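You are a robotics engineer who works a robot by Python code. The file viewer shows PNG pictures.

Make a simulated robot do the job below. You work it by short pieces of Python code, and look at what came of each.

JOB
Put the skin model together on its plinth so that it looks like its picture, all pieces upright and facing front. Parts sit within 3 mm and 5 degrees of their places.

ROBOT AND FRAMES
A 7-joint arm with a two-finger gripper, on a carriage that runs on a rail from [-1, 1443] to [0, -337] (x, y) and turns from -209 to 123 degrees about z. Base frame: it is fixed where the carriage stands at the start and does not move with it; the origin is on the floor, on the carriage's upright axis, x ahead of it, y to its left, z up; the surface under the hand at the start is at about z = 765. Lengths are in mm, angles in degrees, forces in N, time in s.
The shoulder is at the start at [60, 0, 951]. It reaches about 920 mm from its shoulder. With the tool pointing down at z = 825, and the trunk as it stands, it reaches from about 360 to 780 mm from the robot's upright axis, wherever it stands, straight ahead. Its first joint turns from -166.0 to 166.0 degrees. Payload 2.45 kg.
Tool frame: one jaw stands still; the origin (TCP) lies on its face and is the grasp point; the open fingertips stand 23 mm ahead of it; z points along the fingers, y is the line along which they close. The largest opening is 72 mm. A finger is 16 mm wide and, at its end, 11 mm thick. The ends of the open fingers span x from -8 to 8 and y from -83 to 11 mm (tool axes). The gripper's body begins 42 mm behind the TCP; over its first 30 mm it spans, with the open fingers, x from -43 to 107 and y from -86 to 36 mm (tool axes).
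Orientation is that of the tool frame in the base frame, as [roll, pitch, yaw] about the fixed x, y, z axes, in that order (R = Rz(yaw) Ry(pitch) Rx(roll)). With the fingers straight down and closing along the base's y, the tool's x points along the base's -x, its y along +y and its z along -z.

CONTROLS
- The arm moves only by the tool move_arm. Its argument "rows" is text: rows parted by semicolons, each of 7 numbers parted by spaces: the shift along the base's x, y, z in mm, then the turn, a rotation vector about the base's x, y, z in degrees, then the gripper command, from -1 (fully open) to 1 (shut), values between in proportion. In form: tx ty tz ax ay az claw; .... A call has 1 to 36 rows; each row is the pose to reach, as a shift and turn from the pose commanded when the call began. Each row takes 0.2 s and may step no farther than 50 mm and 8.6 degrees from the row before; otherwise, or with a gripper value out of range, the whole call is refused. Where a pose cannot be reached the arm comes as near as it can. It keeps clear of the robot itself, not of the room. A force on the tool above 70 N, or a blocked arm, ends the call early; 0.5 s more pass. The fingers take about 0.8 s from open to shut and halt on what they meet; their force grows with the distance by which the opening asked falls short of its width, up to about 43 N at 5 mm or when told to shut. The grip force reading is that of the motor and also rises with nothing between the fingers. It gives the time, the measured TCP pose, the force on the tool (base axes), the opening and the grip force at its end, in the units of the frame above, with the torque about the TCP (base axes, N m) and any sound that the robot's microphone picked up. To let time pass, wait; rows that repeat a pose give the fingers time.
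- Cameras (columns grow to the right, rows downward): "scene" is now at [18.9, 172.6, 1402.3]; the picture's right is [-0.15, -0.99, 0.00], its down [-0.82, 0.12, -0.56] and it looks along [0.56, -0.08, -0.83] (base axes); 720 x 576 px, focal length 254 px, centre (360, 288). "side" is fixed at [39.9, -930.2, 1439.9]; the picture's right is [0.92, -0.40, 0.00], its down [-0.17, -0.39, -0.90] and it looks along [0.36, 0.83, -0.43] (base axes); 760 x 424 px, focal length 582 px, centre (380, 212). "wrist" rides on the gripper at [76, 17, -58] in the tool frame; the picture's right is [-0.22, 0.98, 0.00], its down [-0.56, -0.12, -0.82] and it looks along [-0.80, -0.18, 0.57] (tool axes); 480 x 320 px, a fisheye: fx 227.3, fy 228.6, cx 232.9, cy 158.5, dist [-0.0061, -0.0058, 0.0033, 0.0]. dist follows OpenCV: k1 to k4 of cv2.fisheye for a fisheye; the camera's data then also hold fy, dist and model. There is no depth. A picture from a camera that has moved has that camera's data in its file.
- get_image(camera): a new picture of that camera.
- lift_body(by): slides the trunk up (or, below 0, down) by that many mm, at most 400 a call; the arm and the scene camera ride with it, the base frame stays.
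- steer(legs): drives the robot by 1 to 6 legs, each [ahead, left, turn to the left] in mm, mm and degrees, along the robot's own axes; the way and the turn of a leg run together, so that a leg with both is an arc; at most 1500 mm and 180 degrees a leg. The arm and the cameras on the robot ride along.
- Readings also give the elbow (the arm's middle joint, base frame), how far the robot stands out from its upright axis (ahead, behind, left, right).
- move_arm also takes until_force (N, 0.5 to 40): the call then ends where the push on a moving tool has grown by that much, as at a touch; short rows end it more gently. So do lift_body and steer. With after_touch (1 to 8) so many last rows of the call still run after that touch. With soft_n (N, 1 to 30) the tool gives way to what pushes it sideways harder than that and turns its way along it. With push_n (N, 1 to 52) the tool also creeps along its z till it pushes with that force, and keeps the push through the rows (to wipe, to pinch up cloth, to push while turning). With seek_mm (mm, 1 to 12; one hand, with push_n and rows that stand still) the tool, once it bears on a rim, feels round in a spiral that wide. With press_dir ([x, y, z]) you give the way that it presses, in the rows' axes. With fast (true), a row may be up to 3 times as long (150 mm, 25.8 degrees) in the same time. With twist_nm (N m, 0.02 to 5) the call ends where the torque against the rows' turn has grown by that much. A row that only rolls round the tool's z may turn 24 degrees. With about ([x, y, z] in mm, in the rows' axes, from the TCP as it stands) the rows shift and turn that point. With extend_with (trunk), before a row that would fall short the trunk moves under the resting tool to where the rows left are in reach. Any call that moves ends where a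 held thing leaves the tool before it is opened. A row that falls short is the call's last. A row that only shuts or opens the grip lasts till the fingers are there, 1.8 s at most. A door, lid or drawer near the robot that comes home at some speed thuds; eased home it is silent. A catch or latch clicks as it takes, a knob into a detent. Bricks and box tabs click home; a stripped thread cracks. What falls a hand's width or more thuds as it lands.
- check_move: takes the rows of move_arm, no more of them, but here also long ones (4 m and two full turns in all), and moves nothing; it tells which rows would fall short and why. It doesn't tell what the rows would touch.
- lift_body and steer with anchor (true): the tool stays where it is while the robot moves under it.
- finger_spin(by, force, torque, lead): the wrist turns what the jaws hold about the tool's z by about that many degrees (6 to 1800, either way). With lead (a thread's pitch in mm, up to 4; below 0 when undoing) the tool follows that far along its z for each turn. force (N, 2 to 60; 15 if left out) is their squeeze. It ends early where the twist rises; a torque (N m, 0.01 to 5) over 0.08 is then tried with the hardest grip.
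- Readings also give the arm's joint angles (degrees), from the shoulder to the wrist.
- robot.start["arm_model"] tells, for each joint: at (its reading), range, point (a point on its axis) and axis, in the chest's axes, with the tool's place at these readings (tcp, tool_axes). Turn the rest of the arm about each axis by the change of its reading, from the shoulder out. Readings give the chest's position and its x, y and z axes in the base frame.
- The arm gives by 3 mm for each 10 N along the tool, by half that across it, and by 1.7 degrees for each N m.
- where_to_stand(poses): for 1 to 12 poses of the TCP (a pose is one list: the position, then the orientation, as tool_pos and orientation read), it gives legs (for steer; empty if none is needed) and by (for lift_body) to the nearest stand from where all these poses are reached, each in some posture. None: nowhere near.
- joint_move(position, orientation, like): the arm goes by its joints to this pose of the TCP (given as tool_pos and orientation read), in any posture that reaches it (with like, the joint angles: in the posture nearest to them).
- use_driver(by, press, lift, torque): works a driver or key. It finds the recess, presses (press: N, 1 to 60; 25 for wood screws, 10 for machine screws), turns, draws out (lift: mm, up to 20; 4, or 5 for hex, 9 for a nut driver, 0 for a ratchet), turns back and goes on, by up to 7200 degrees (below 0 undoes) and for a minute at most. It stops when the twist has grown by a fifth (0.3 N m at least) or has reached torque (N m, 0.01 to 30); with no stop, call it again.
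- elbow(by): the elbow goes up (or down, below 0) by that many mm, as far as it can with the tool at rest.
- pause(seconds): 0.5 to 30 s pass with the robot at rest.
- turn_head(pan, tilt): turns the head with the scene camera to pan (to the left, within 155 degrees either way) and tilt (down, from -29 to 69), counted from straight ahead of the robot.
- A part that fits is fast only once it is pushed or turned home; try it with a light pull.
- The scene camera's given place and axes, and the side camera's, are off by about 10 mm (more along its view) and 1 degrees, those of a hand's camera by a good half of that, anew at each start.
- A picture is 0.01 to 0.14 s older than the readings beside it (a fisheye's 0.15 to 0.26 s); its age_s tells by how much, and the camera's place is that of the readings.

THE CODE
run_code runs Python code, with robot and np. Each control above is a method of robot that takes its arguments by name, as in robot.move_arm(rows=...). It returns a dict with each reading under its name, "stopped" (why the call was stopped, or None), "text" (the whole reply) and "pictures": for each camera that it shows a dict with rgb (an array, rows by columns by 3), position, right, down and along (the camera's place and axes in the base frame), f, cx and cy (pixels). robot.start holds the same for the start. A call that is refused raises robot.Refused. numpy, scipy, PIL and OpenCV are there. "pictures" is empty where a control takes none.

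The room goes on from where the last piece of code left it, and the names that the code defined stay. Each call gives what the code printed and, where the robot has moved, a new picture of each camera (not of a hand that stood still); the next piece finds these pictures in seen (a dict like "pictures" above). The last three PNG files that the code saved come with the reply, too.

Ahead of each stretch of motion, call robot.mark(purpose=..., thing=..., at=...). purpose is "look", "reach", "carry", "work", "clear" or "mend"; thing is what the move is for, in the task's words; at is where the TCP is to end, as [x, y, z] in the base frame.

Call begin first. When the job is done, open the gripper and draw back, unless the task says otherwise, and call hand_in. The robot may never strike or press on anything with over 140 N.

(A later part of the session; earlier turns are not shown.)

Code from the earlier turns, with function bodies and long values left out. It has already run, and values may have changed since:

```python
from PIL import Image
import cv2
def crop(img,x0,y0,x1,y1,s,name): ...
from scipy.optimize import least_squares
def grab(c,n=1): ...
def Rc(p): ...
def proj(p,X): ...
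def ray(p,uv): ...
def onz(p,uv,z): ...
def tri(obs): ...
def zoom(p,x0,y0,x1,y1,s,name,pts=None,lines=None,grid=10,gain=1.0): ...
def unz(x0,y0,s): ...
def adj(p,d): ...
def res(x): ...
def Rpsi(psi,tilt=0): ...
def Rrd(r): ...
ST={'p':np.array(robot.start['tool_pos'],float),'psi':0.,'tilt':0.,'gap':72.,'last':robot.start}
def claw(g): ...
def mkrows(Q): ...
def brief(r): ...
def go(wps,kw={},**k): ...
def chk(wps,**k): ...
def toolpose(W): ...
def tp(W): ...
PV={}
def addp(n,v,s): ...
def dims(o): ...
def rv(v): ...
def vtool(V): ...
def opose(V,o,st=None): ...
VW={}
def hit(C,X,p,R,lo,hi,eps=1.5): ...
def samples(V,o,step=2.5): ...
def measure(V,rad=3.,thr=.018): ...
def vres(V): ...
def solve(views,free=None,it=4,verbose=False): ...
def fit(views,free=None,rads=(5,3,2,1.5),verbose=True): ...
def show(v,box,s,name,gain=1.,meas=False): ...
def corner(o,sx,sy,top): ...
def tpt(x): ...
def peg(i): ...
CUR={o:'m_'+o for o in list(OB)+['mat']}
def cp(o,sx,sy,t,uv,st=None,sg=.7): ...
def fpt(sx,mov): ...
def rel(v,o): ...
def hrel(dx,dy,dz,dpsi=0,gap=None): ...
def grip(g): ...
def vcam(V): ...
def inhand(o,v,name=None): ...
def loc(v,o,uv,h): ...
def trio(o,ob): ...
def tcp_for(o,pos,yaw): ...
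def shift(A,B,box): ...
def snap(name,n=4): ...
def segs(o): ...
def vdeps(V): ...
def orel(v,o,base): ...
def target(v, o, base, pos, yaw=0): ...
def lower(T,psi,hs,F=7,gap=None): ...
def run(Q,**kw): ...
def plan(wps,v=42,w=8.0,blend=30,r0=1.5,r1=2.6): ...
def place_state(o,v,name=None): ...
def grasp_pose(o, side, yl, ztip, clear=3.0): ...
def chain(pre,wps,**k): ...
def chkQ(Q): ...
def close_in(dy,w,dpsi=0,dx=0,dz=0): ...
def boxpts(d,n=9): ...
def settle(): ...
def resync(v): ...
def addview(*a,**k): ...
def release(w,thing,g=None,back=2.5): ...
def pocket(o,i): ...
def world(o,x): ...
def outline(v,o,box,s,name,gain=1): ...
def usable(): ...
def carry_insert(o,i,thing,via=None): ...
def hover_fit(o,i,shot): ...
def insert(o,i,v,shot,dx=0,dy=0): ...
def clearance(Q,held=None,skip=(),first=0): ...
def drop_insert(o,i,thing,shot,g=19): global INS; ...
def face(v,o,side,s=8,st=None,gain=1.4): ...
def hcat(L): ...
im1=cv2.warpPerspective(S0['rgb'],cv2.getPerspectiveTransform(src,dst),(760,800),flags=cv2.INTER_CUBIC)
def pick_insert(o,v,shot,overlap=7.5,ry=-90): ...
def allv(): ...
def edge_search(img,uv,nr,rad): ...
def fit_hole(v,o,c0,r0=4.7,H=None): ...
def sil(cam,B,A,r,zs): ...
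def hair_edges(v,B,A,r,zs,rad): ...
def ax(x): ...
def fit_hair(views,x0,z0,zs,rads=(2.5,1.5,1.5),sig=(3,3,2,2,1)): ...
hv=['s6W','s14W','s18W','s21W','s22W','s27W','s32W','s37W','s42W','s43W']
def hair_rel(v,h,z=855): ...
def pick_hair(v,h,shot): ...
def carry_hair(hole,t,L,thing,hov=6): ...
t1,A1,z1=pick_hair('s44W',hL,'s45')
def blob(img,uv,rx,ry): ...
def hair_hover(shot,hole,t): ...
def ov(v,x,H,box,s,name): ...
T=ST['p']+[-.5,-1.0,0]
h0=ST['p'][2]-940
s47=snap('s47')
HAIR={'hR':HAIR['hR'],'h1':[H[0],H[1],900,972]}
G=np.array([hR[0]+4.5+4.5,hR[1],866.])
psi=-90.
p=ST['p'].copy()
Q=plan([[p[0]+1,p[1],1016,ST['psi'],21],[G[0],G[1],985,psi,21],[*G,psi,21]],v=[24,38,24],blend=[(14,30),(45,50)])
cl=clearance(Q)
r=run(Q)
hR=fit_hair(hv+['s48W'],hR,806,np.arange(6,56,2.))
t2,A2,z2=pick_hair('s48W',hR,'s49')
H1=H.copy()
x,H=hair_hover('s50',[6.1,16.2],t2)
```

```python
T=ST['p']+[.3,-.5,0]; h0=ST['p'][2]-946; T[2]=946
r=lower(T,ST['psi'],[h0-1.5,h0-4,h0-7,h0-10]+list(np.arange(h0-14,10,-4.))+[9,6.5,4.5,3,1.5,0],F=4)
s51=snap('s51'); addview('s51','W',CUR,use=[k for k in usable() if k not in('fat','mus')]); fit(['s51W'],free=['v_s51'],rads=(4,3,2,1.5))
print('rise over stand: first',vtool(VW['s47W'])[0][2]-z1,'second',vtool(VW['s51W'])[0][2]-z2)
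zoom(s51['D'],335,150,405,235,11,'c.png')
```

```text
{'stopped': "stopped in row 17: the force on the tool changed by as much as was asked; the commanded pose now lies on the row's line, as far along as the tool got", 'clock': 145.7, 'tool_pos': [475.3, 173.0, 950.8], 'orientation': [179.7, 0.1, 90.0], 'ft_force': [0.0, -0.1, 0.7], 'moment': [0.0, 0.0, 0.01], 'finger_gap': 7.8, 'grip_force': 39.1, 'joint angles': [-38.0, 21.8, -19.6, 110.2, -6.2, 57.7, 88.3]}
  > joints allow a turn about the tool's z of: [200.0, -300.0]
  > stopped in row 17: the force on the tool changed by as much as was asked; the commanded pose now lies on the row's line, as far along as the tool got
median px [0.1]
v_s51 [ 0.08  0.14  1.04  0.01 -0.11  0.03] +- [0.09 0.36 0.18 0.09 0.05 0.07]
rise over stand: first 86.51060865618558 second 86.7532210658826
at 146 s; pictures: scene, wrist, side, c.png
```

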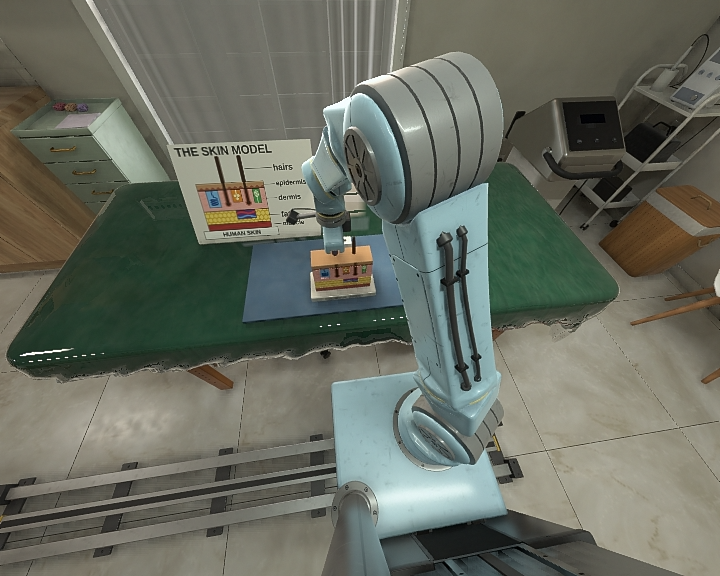

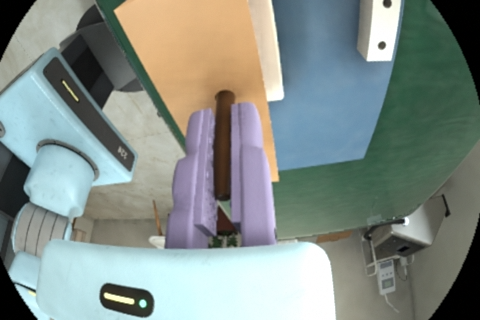

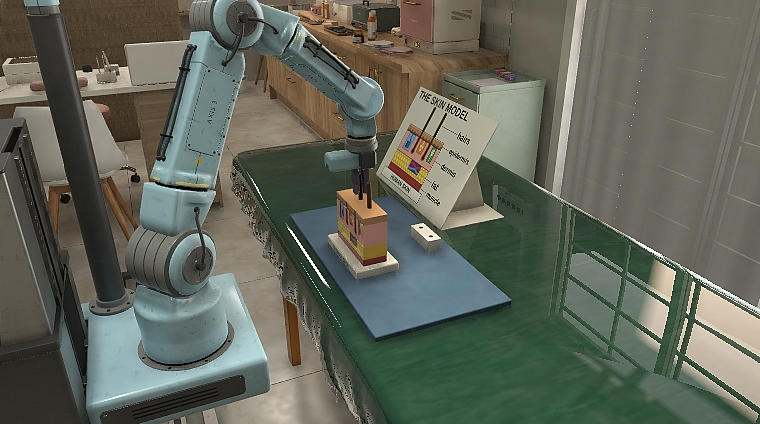

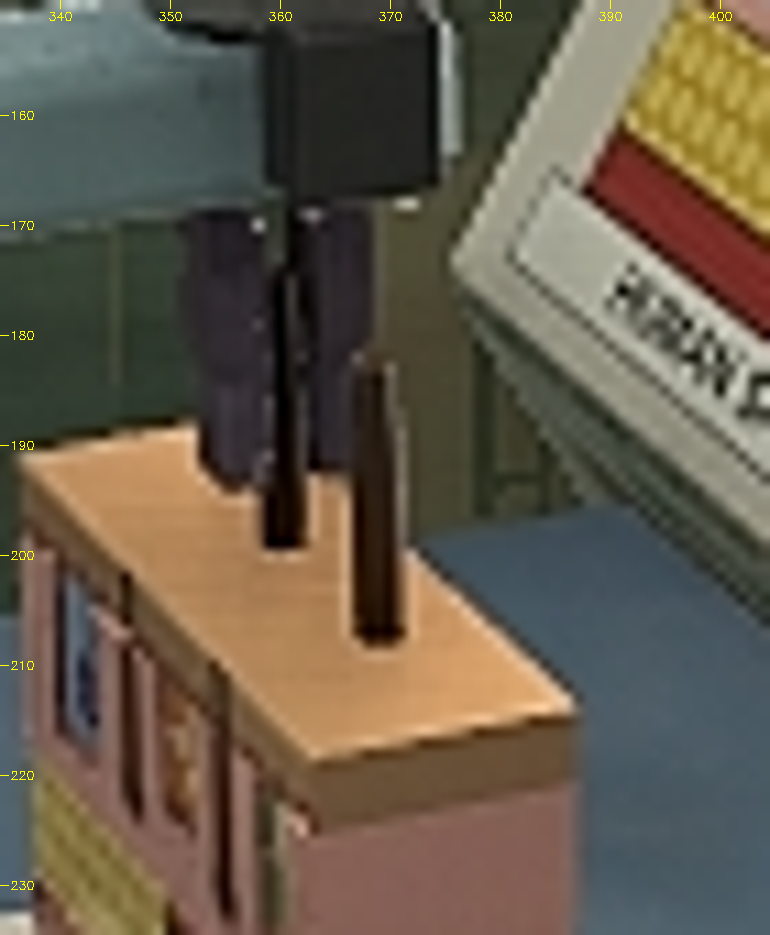

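```python
resync('s51W')
release(9,'second hair',g=21,back=3.5)
p=ST['p'].copy()
robot.mark(purpose='clear',thing='skin model',at=[float(p[0]+2),float(p[1]),1100.])
r=go([[p[0]+2,p[1],1100,ST['psi'],72]],v=28); settle()
s52=snap('s52'); addview('s52','S',CUR,use=['mus','fat','der','epi','plinth']); addview('s52','D',CUR,use=['mus','fat','der','epi','plinth'])
fit(allv(),rads=(2,1.5),verbose=False)
for o in('mus','fat','der','epi'): print(o,orel('s52D',o,'plinth'))
for Hh in(H1,H): fit_hair(['s52S','s52D'],[Hh[0],Hh[1],0,0,4.5],Hh[2],np.arange(6,40,2.))
f=face('s52S','der',-1,s=4,gain=1.2)
V=VW['s52S']; cam=vcam(V); p_,R_=opose(V,'der'); Y,Z=np.meshgrid(np.arange(105,-105,-.25),np.arange(150,-90,-.25))
uv=proj(cam,np.c_[np.full(Y.size,-27.5),Y.ravel(),Z.ravel()]@R_.T+p_).astype(np.float32)
im=cv2.remap(V['p']['rgb'],uv[:,0].reshape(Y.shape),uv[:,1].reshape(Y.shape),cv2.INTER_CUBIC)
Image.fromarray(hcat([np.clip(im*1.2,0,255).astype(np.uint8),im1])).save('a.png'); zoom(s52['D'],310,155,460,290,7,'b.png')
```

```text
{'stopped': None, 'clock': 147.0, 'tool_pos': [480.1, 172.9, 952.3], 'orientation': [179.9, 0.1, 90.3], 'ft_force': [0.0, 0.2, -0.6], 'moment': [0.02, -0.01, 0.01], 'finger_gap': 20.7, 'grip_force': 0.0, 'joint angles': [-37.7, 22.1, -19.5, 109.5, -6.3, 58.3, 87.6]}
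  > joints allow a turn about the tool's z of: [200.0, -300.0]
{'stopped': None, 'clock': 149.0, 'tool_pos': [482.2, 173.7, 1098.4], 'orientation': [179.8, 0.0, 90.5], 'ft_force': [0.9, -0.3, -0.7], 'moment': [0.0, 0.01, -0.02], 'finger_gap': 71.6, 'grip_force': 0.0, 'joint angles': [-38.6, 14.5, -20.4, 92.7, -20.4, 87.5, 81.3]}
  > joints allow a turn about the tool's z of: [190.0, -260.0]
mus (array([-0.19, -1.01, 22.31]), array([-0.06, -0.07,  0.03]))
fat (array([-0.4 , -0.96, 37.91]), array([0.13, 0.07, 0.06]))
der (array([ 0.05, -1.7 , 69.96]), array([ 0.5 , -0.01,  0.01]))
epi (array([  0.28,  -2.44, 119.92]), array([ 0.48, -0.1 , -0.02]))
[471.91 122.19  -1.62   0.47   4.6 ] +- [0.51 0.47 1.22 1.08 0.15] 0.10625651018613115
[471.34 172.29  -0.53   0.38   4.35] +- [0.53 0.49 1.22 1.11 0.16] 0.14095774998335786
at 149 s; pictures: scene, wrist, side, a.png, b.png
```

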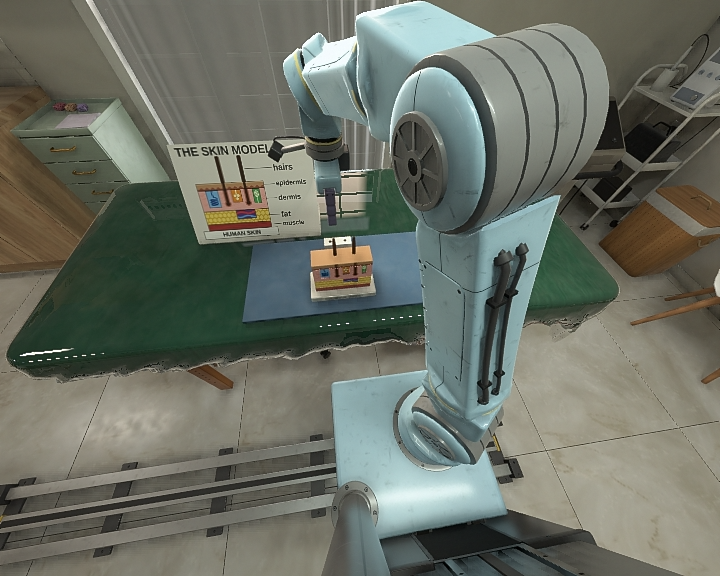

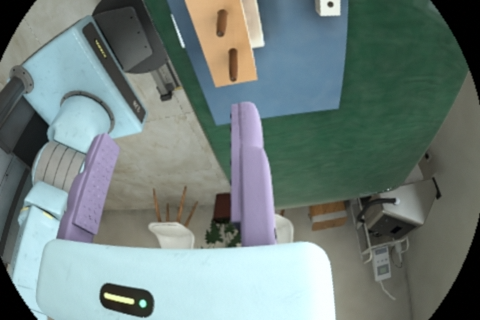

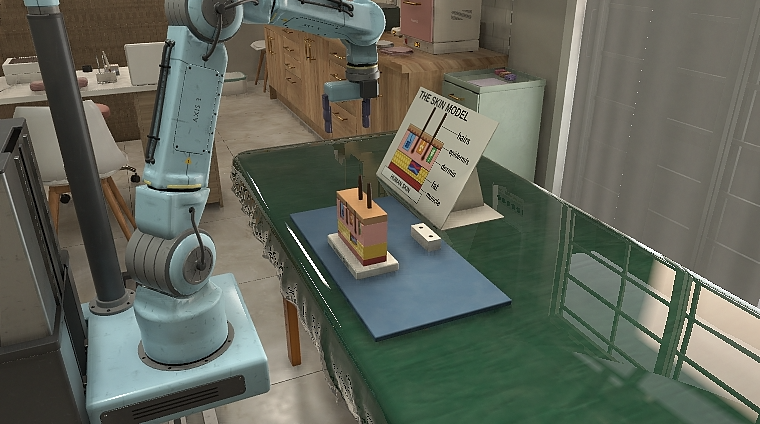

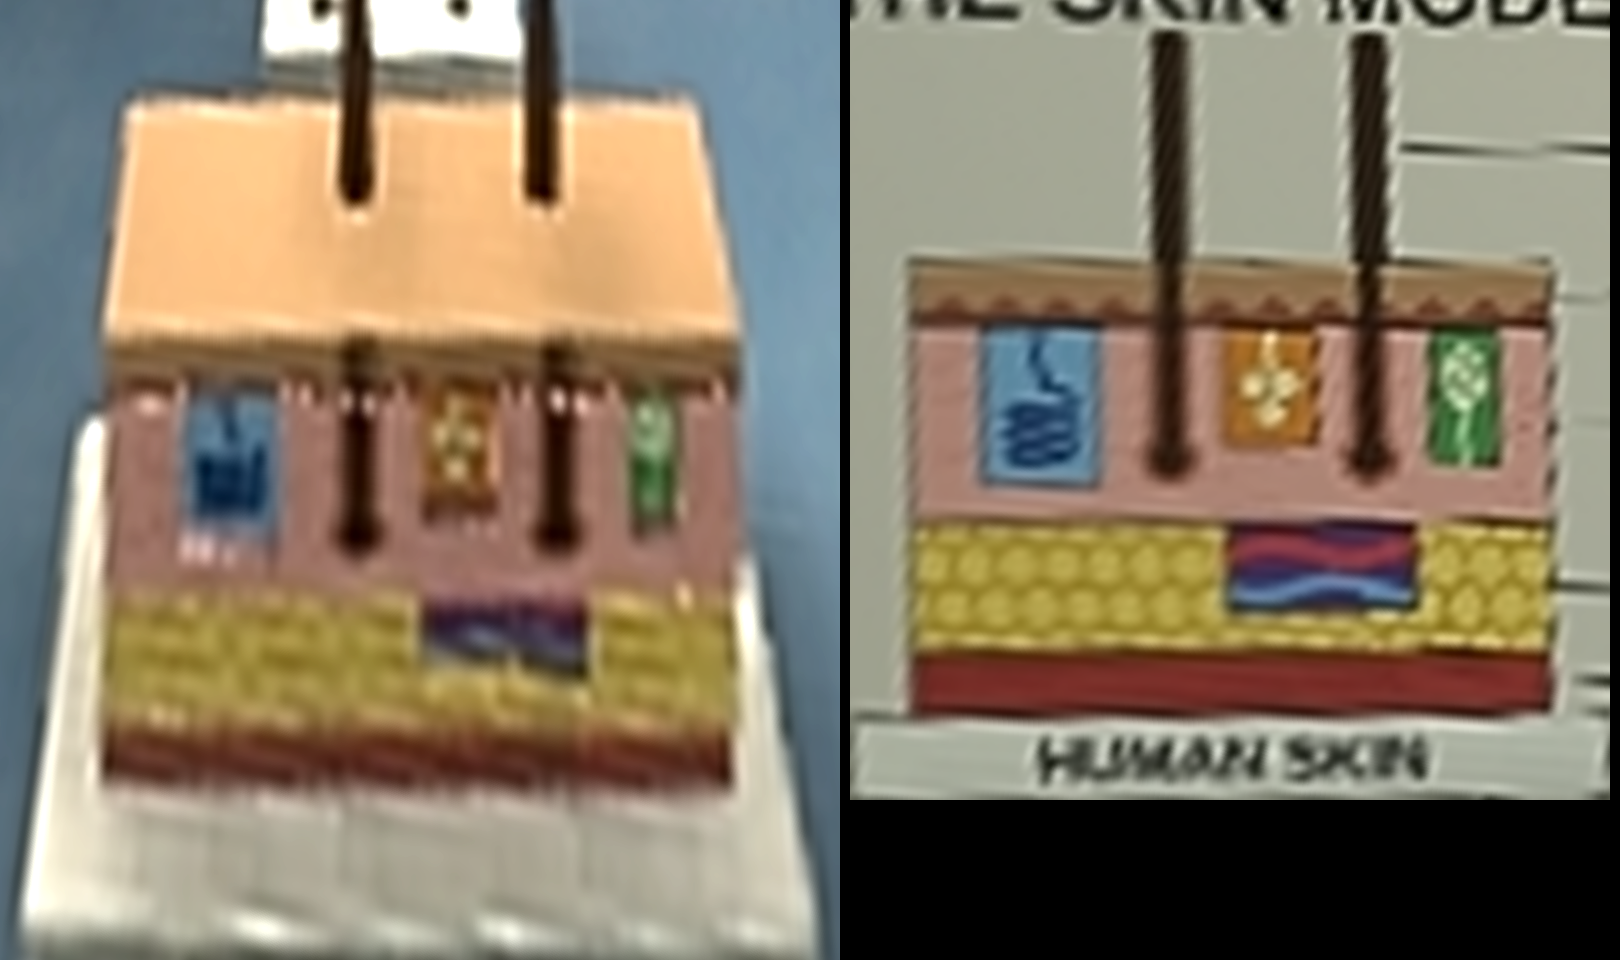

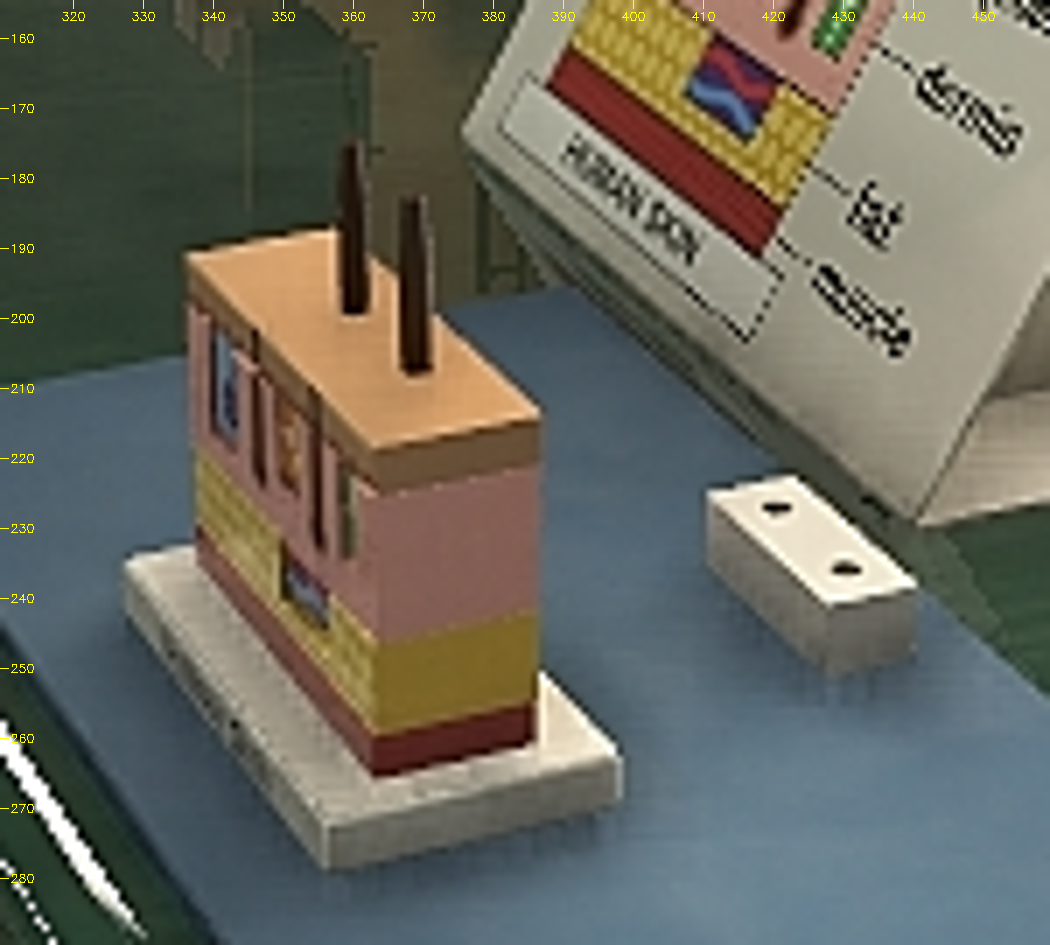

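```python
print(PV['m_plinth'],PV['d_plinth'],PV['pegs_plinth'])
for o in('mus','fat','der','epi'): print(o,PV['w_'+o])
PE=[]
X_,Y_,Z_=np.eye(3)
for s_ in(-1,1):
    PE+=[(s_*X_,Z_,Y_),(s_*Y_,Z_,X_)]
    for s2_ in(-1,1): PE.append((s_*X_,s2_*Y_,Z_))
def psil(x,C,i,t):
    n1,n2,e_=PE[i]; R=rv([0,0,x[2]]); h=np.array([x[3]/2,x[4]/2,11.]); c0=np.array([x[0],x[1],x[6]-11]); r=x[5]
    P=(n1+n2)*(h-r)+np.outer(t,e_*(h-r-1)); v=R.T@(C-c0)-P; n=np.cross(v,e_); n/=np.linalg.norm(n,axis=1)[:,None]; n*=np.sign(n@(n1+n2))[:,None]
    return (P+r*n)@R.T+c0,(n@n1>.05)&(n@n2>.05),R@e_,n@R.T
def plinth_fit(views,x0,sig):
    x=np.array(x0,float); cams={v:vcam(VW[v]) for v in views}
    for rad in(2.,1.5,1.5):
        E=[]
        for v in views:
            V=VW[v]; cam=cams[v]; C=cam['position']; tp_,tR=vtool(V); g=V['gap']
            for i in range(len(PE)):
                t=np.linspace(-1,1,4 if PE[i][2][2] else 30); X,ok,e_,n=psil(x,C,i,t)
                uv=proj(cam,X); tg=proj(cam,X+.1*e_)-uv; tg/=np.linalg.norm(tg,axis=1)[:,None]; nr=np.c_[-tg[:,1],tg[:,0]]; nr*=np.sign(((proj(cam,X+.1*n)-uv)*nr).sum(1))[:,None]
                h,w=V['lin'].shape[:2]; ok&=(uv[:,0]>3)&(uv[:,0]<w-4)&(uv[:,1]>3)&(uv[:,1]<h-4)
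                for o2 in V['st']:
                    if o2 in('plinth','mat'): continue
                    p2,R2=opose(V,o2); d=dims(o2); m_=2 if V['c']=='W' else 4; ok&=~hit(C,X,p2,R2,np.array([-d[0]/2-m_,-d[1]/2-m_,0]),np.array([d[0]/2+m_,d[1]/2+m_,d[2]+m_]))
                bx=[([-10,-1.5,-60],[10,16,25]),([-10,-g-16,-60],[10,-g+1.5,25])]
                if V['c']=='W': ok&=(np.hypot(uv[:,0]-236,uv[:,1]-158)<243)&(uv[:,1]<236)
                else: bx+=[([-45,-90,-250],[45,45,-40]),([40,-15,-130],[110,45,-35])]
                for lo,hi in bx: ok&=~hit(C,X,tp_,tR,np.array(lo,float),np.array(hi,float),eps=0)
                if not ok.any(): continue
                m,o_=edge_search(V['lin'],uv,nr,rad); ok&=o_
                if ok.any(): E.append((v,i,t[ok],m[ok],nr[ok]))
        f=lambda y:np.r_[np.concatenate([(((proj(cams[v],psil(y,cams[v]['position'],i,t)[0])-m)*n).sum(1)+y[7+'WSD'.index(v[-1])])/.4 for v,i,t,m,n in E]),(y-x0)/np.array(sig)]
        s=least_squares(f,x,loss='cauchy',f_scale=1.); x=s.x
    print(x,'+-',np.sqrt(np.diag(np.linalg.inv(s.jac.T@s.jac))),np.median(abs(s.fun))*.4); return x
x0=np.array([*PV['m_plinth'],100,190,3,800,0,0,0]); sig=[5,5,3,2,2,2,.2,.3,.3,.3]
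xp=plinth_fit(allv(),x0,sig)
x1=xp.copy(); sig2=[5,5,3,.05,.05,.05,.05,.02,.02,.02]
for nm,vs in(('W',[v for v in allv() if v[-1]=='W']),('S',[v for v in allv() if v[-1]=='S']),('early',[v for v in allv() if int(v[1:-1])<7]),('late',[v for v in allv() if int(v[1:-1])>36])):
    print(nm,end=' '); plinth_fit(vs,x1,sig2)
```

```text
[465.34 158.72  -0.07] [ 99.87 188.41  19.59] [ 13.78  65.43  13.81 -66.5    4.96]
mus [465.16 157.7  800.26  -0.13   0.03  -0.07]
fat [464.95 157.76 815.86   0.05   0.06   0.07]
der [465.4  157.02 847.91   0.43   0.01  -0.01]
epi [465.62 156.27 897.87   0.41  -0.02  -0.1 ]
[465.32 158.11  -0.03  99.92 188.59   3.73 799.93  -0.04   0.11   0.05] +- [0.03 0.04 0.03 0.17 0.18 0.32 0.15 0.07 0.03 0.04] 0.10215955230567193
W [465.32 158.09  -0.06  99.91 188.57   3.73 799.95  -0.04   0.11   0.05] +- [0.04 0.05 0.03 0.05 0.05 0.05 0.04 0.02 0.02 0.02] 0.11076735466040621
S [465.07 158.17  -0.04  99.92 188.59   3.73 799.93  -0.04   0.11   0.05] +- [0.2  0.05 0.1  0.05 0.05 0.05 0.05 0.02 0.01 0.02] 0.09666202820633465
early [465.35 158.26  -0.05  99.91 188.58   3.74 799.92  -0.04   0.1    0.04] +- [0.11 0.12 0.1  0.05 0.05 0.05 0.05 0.02 0.03 0.02] 0.09576363455732725
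late [465.3  158.1   -0.04  99.92 188.6    3.72 799.93  -0.04   0.13   0.06] +- [0.05 0.06 0.04 0.05 0.05 0.05 0.04 0.02 0.03 0.03] 0.09902321147918297
at 149 s; pictures: none, as the robot has not moved
```

Request:
hand_in()

```text
Handed in.
```

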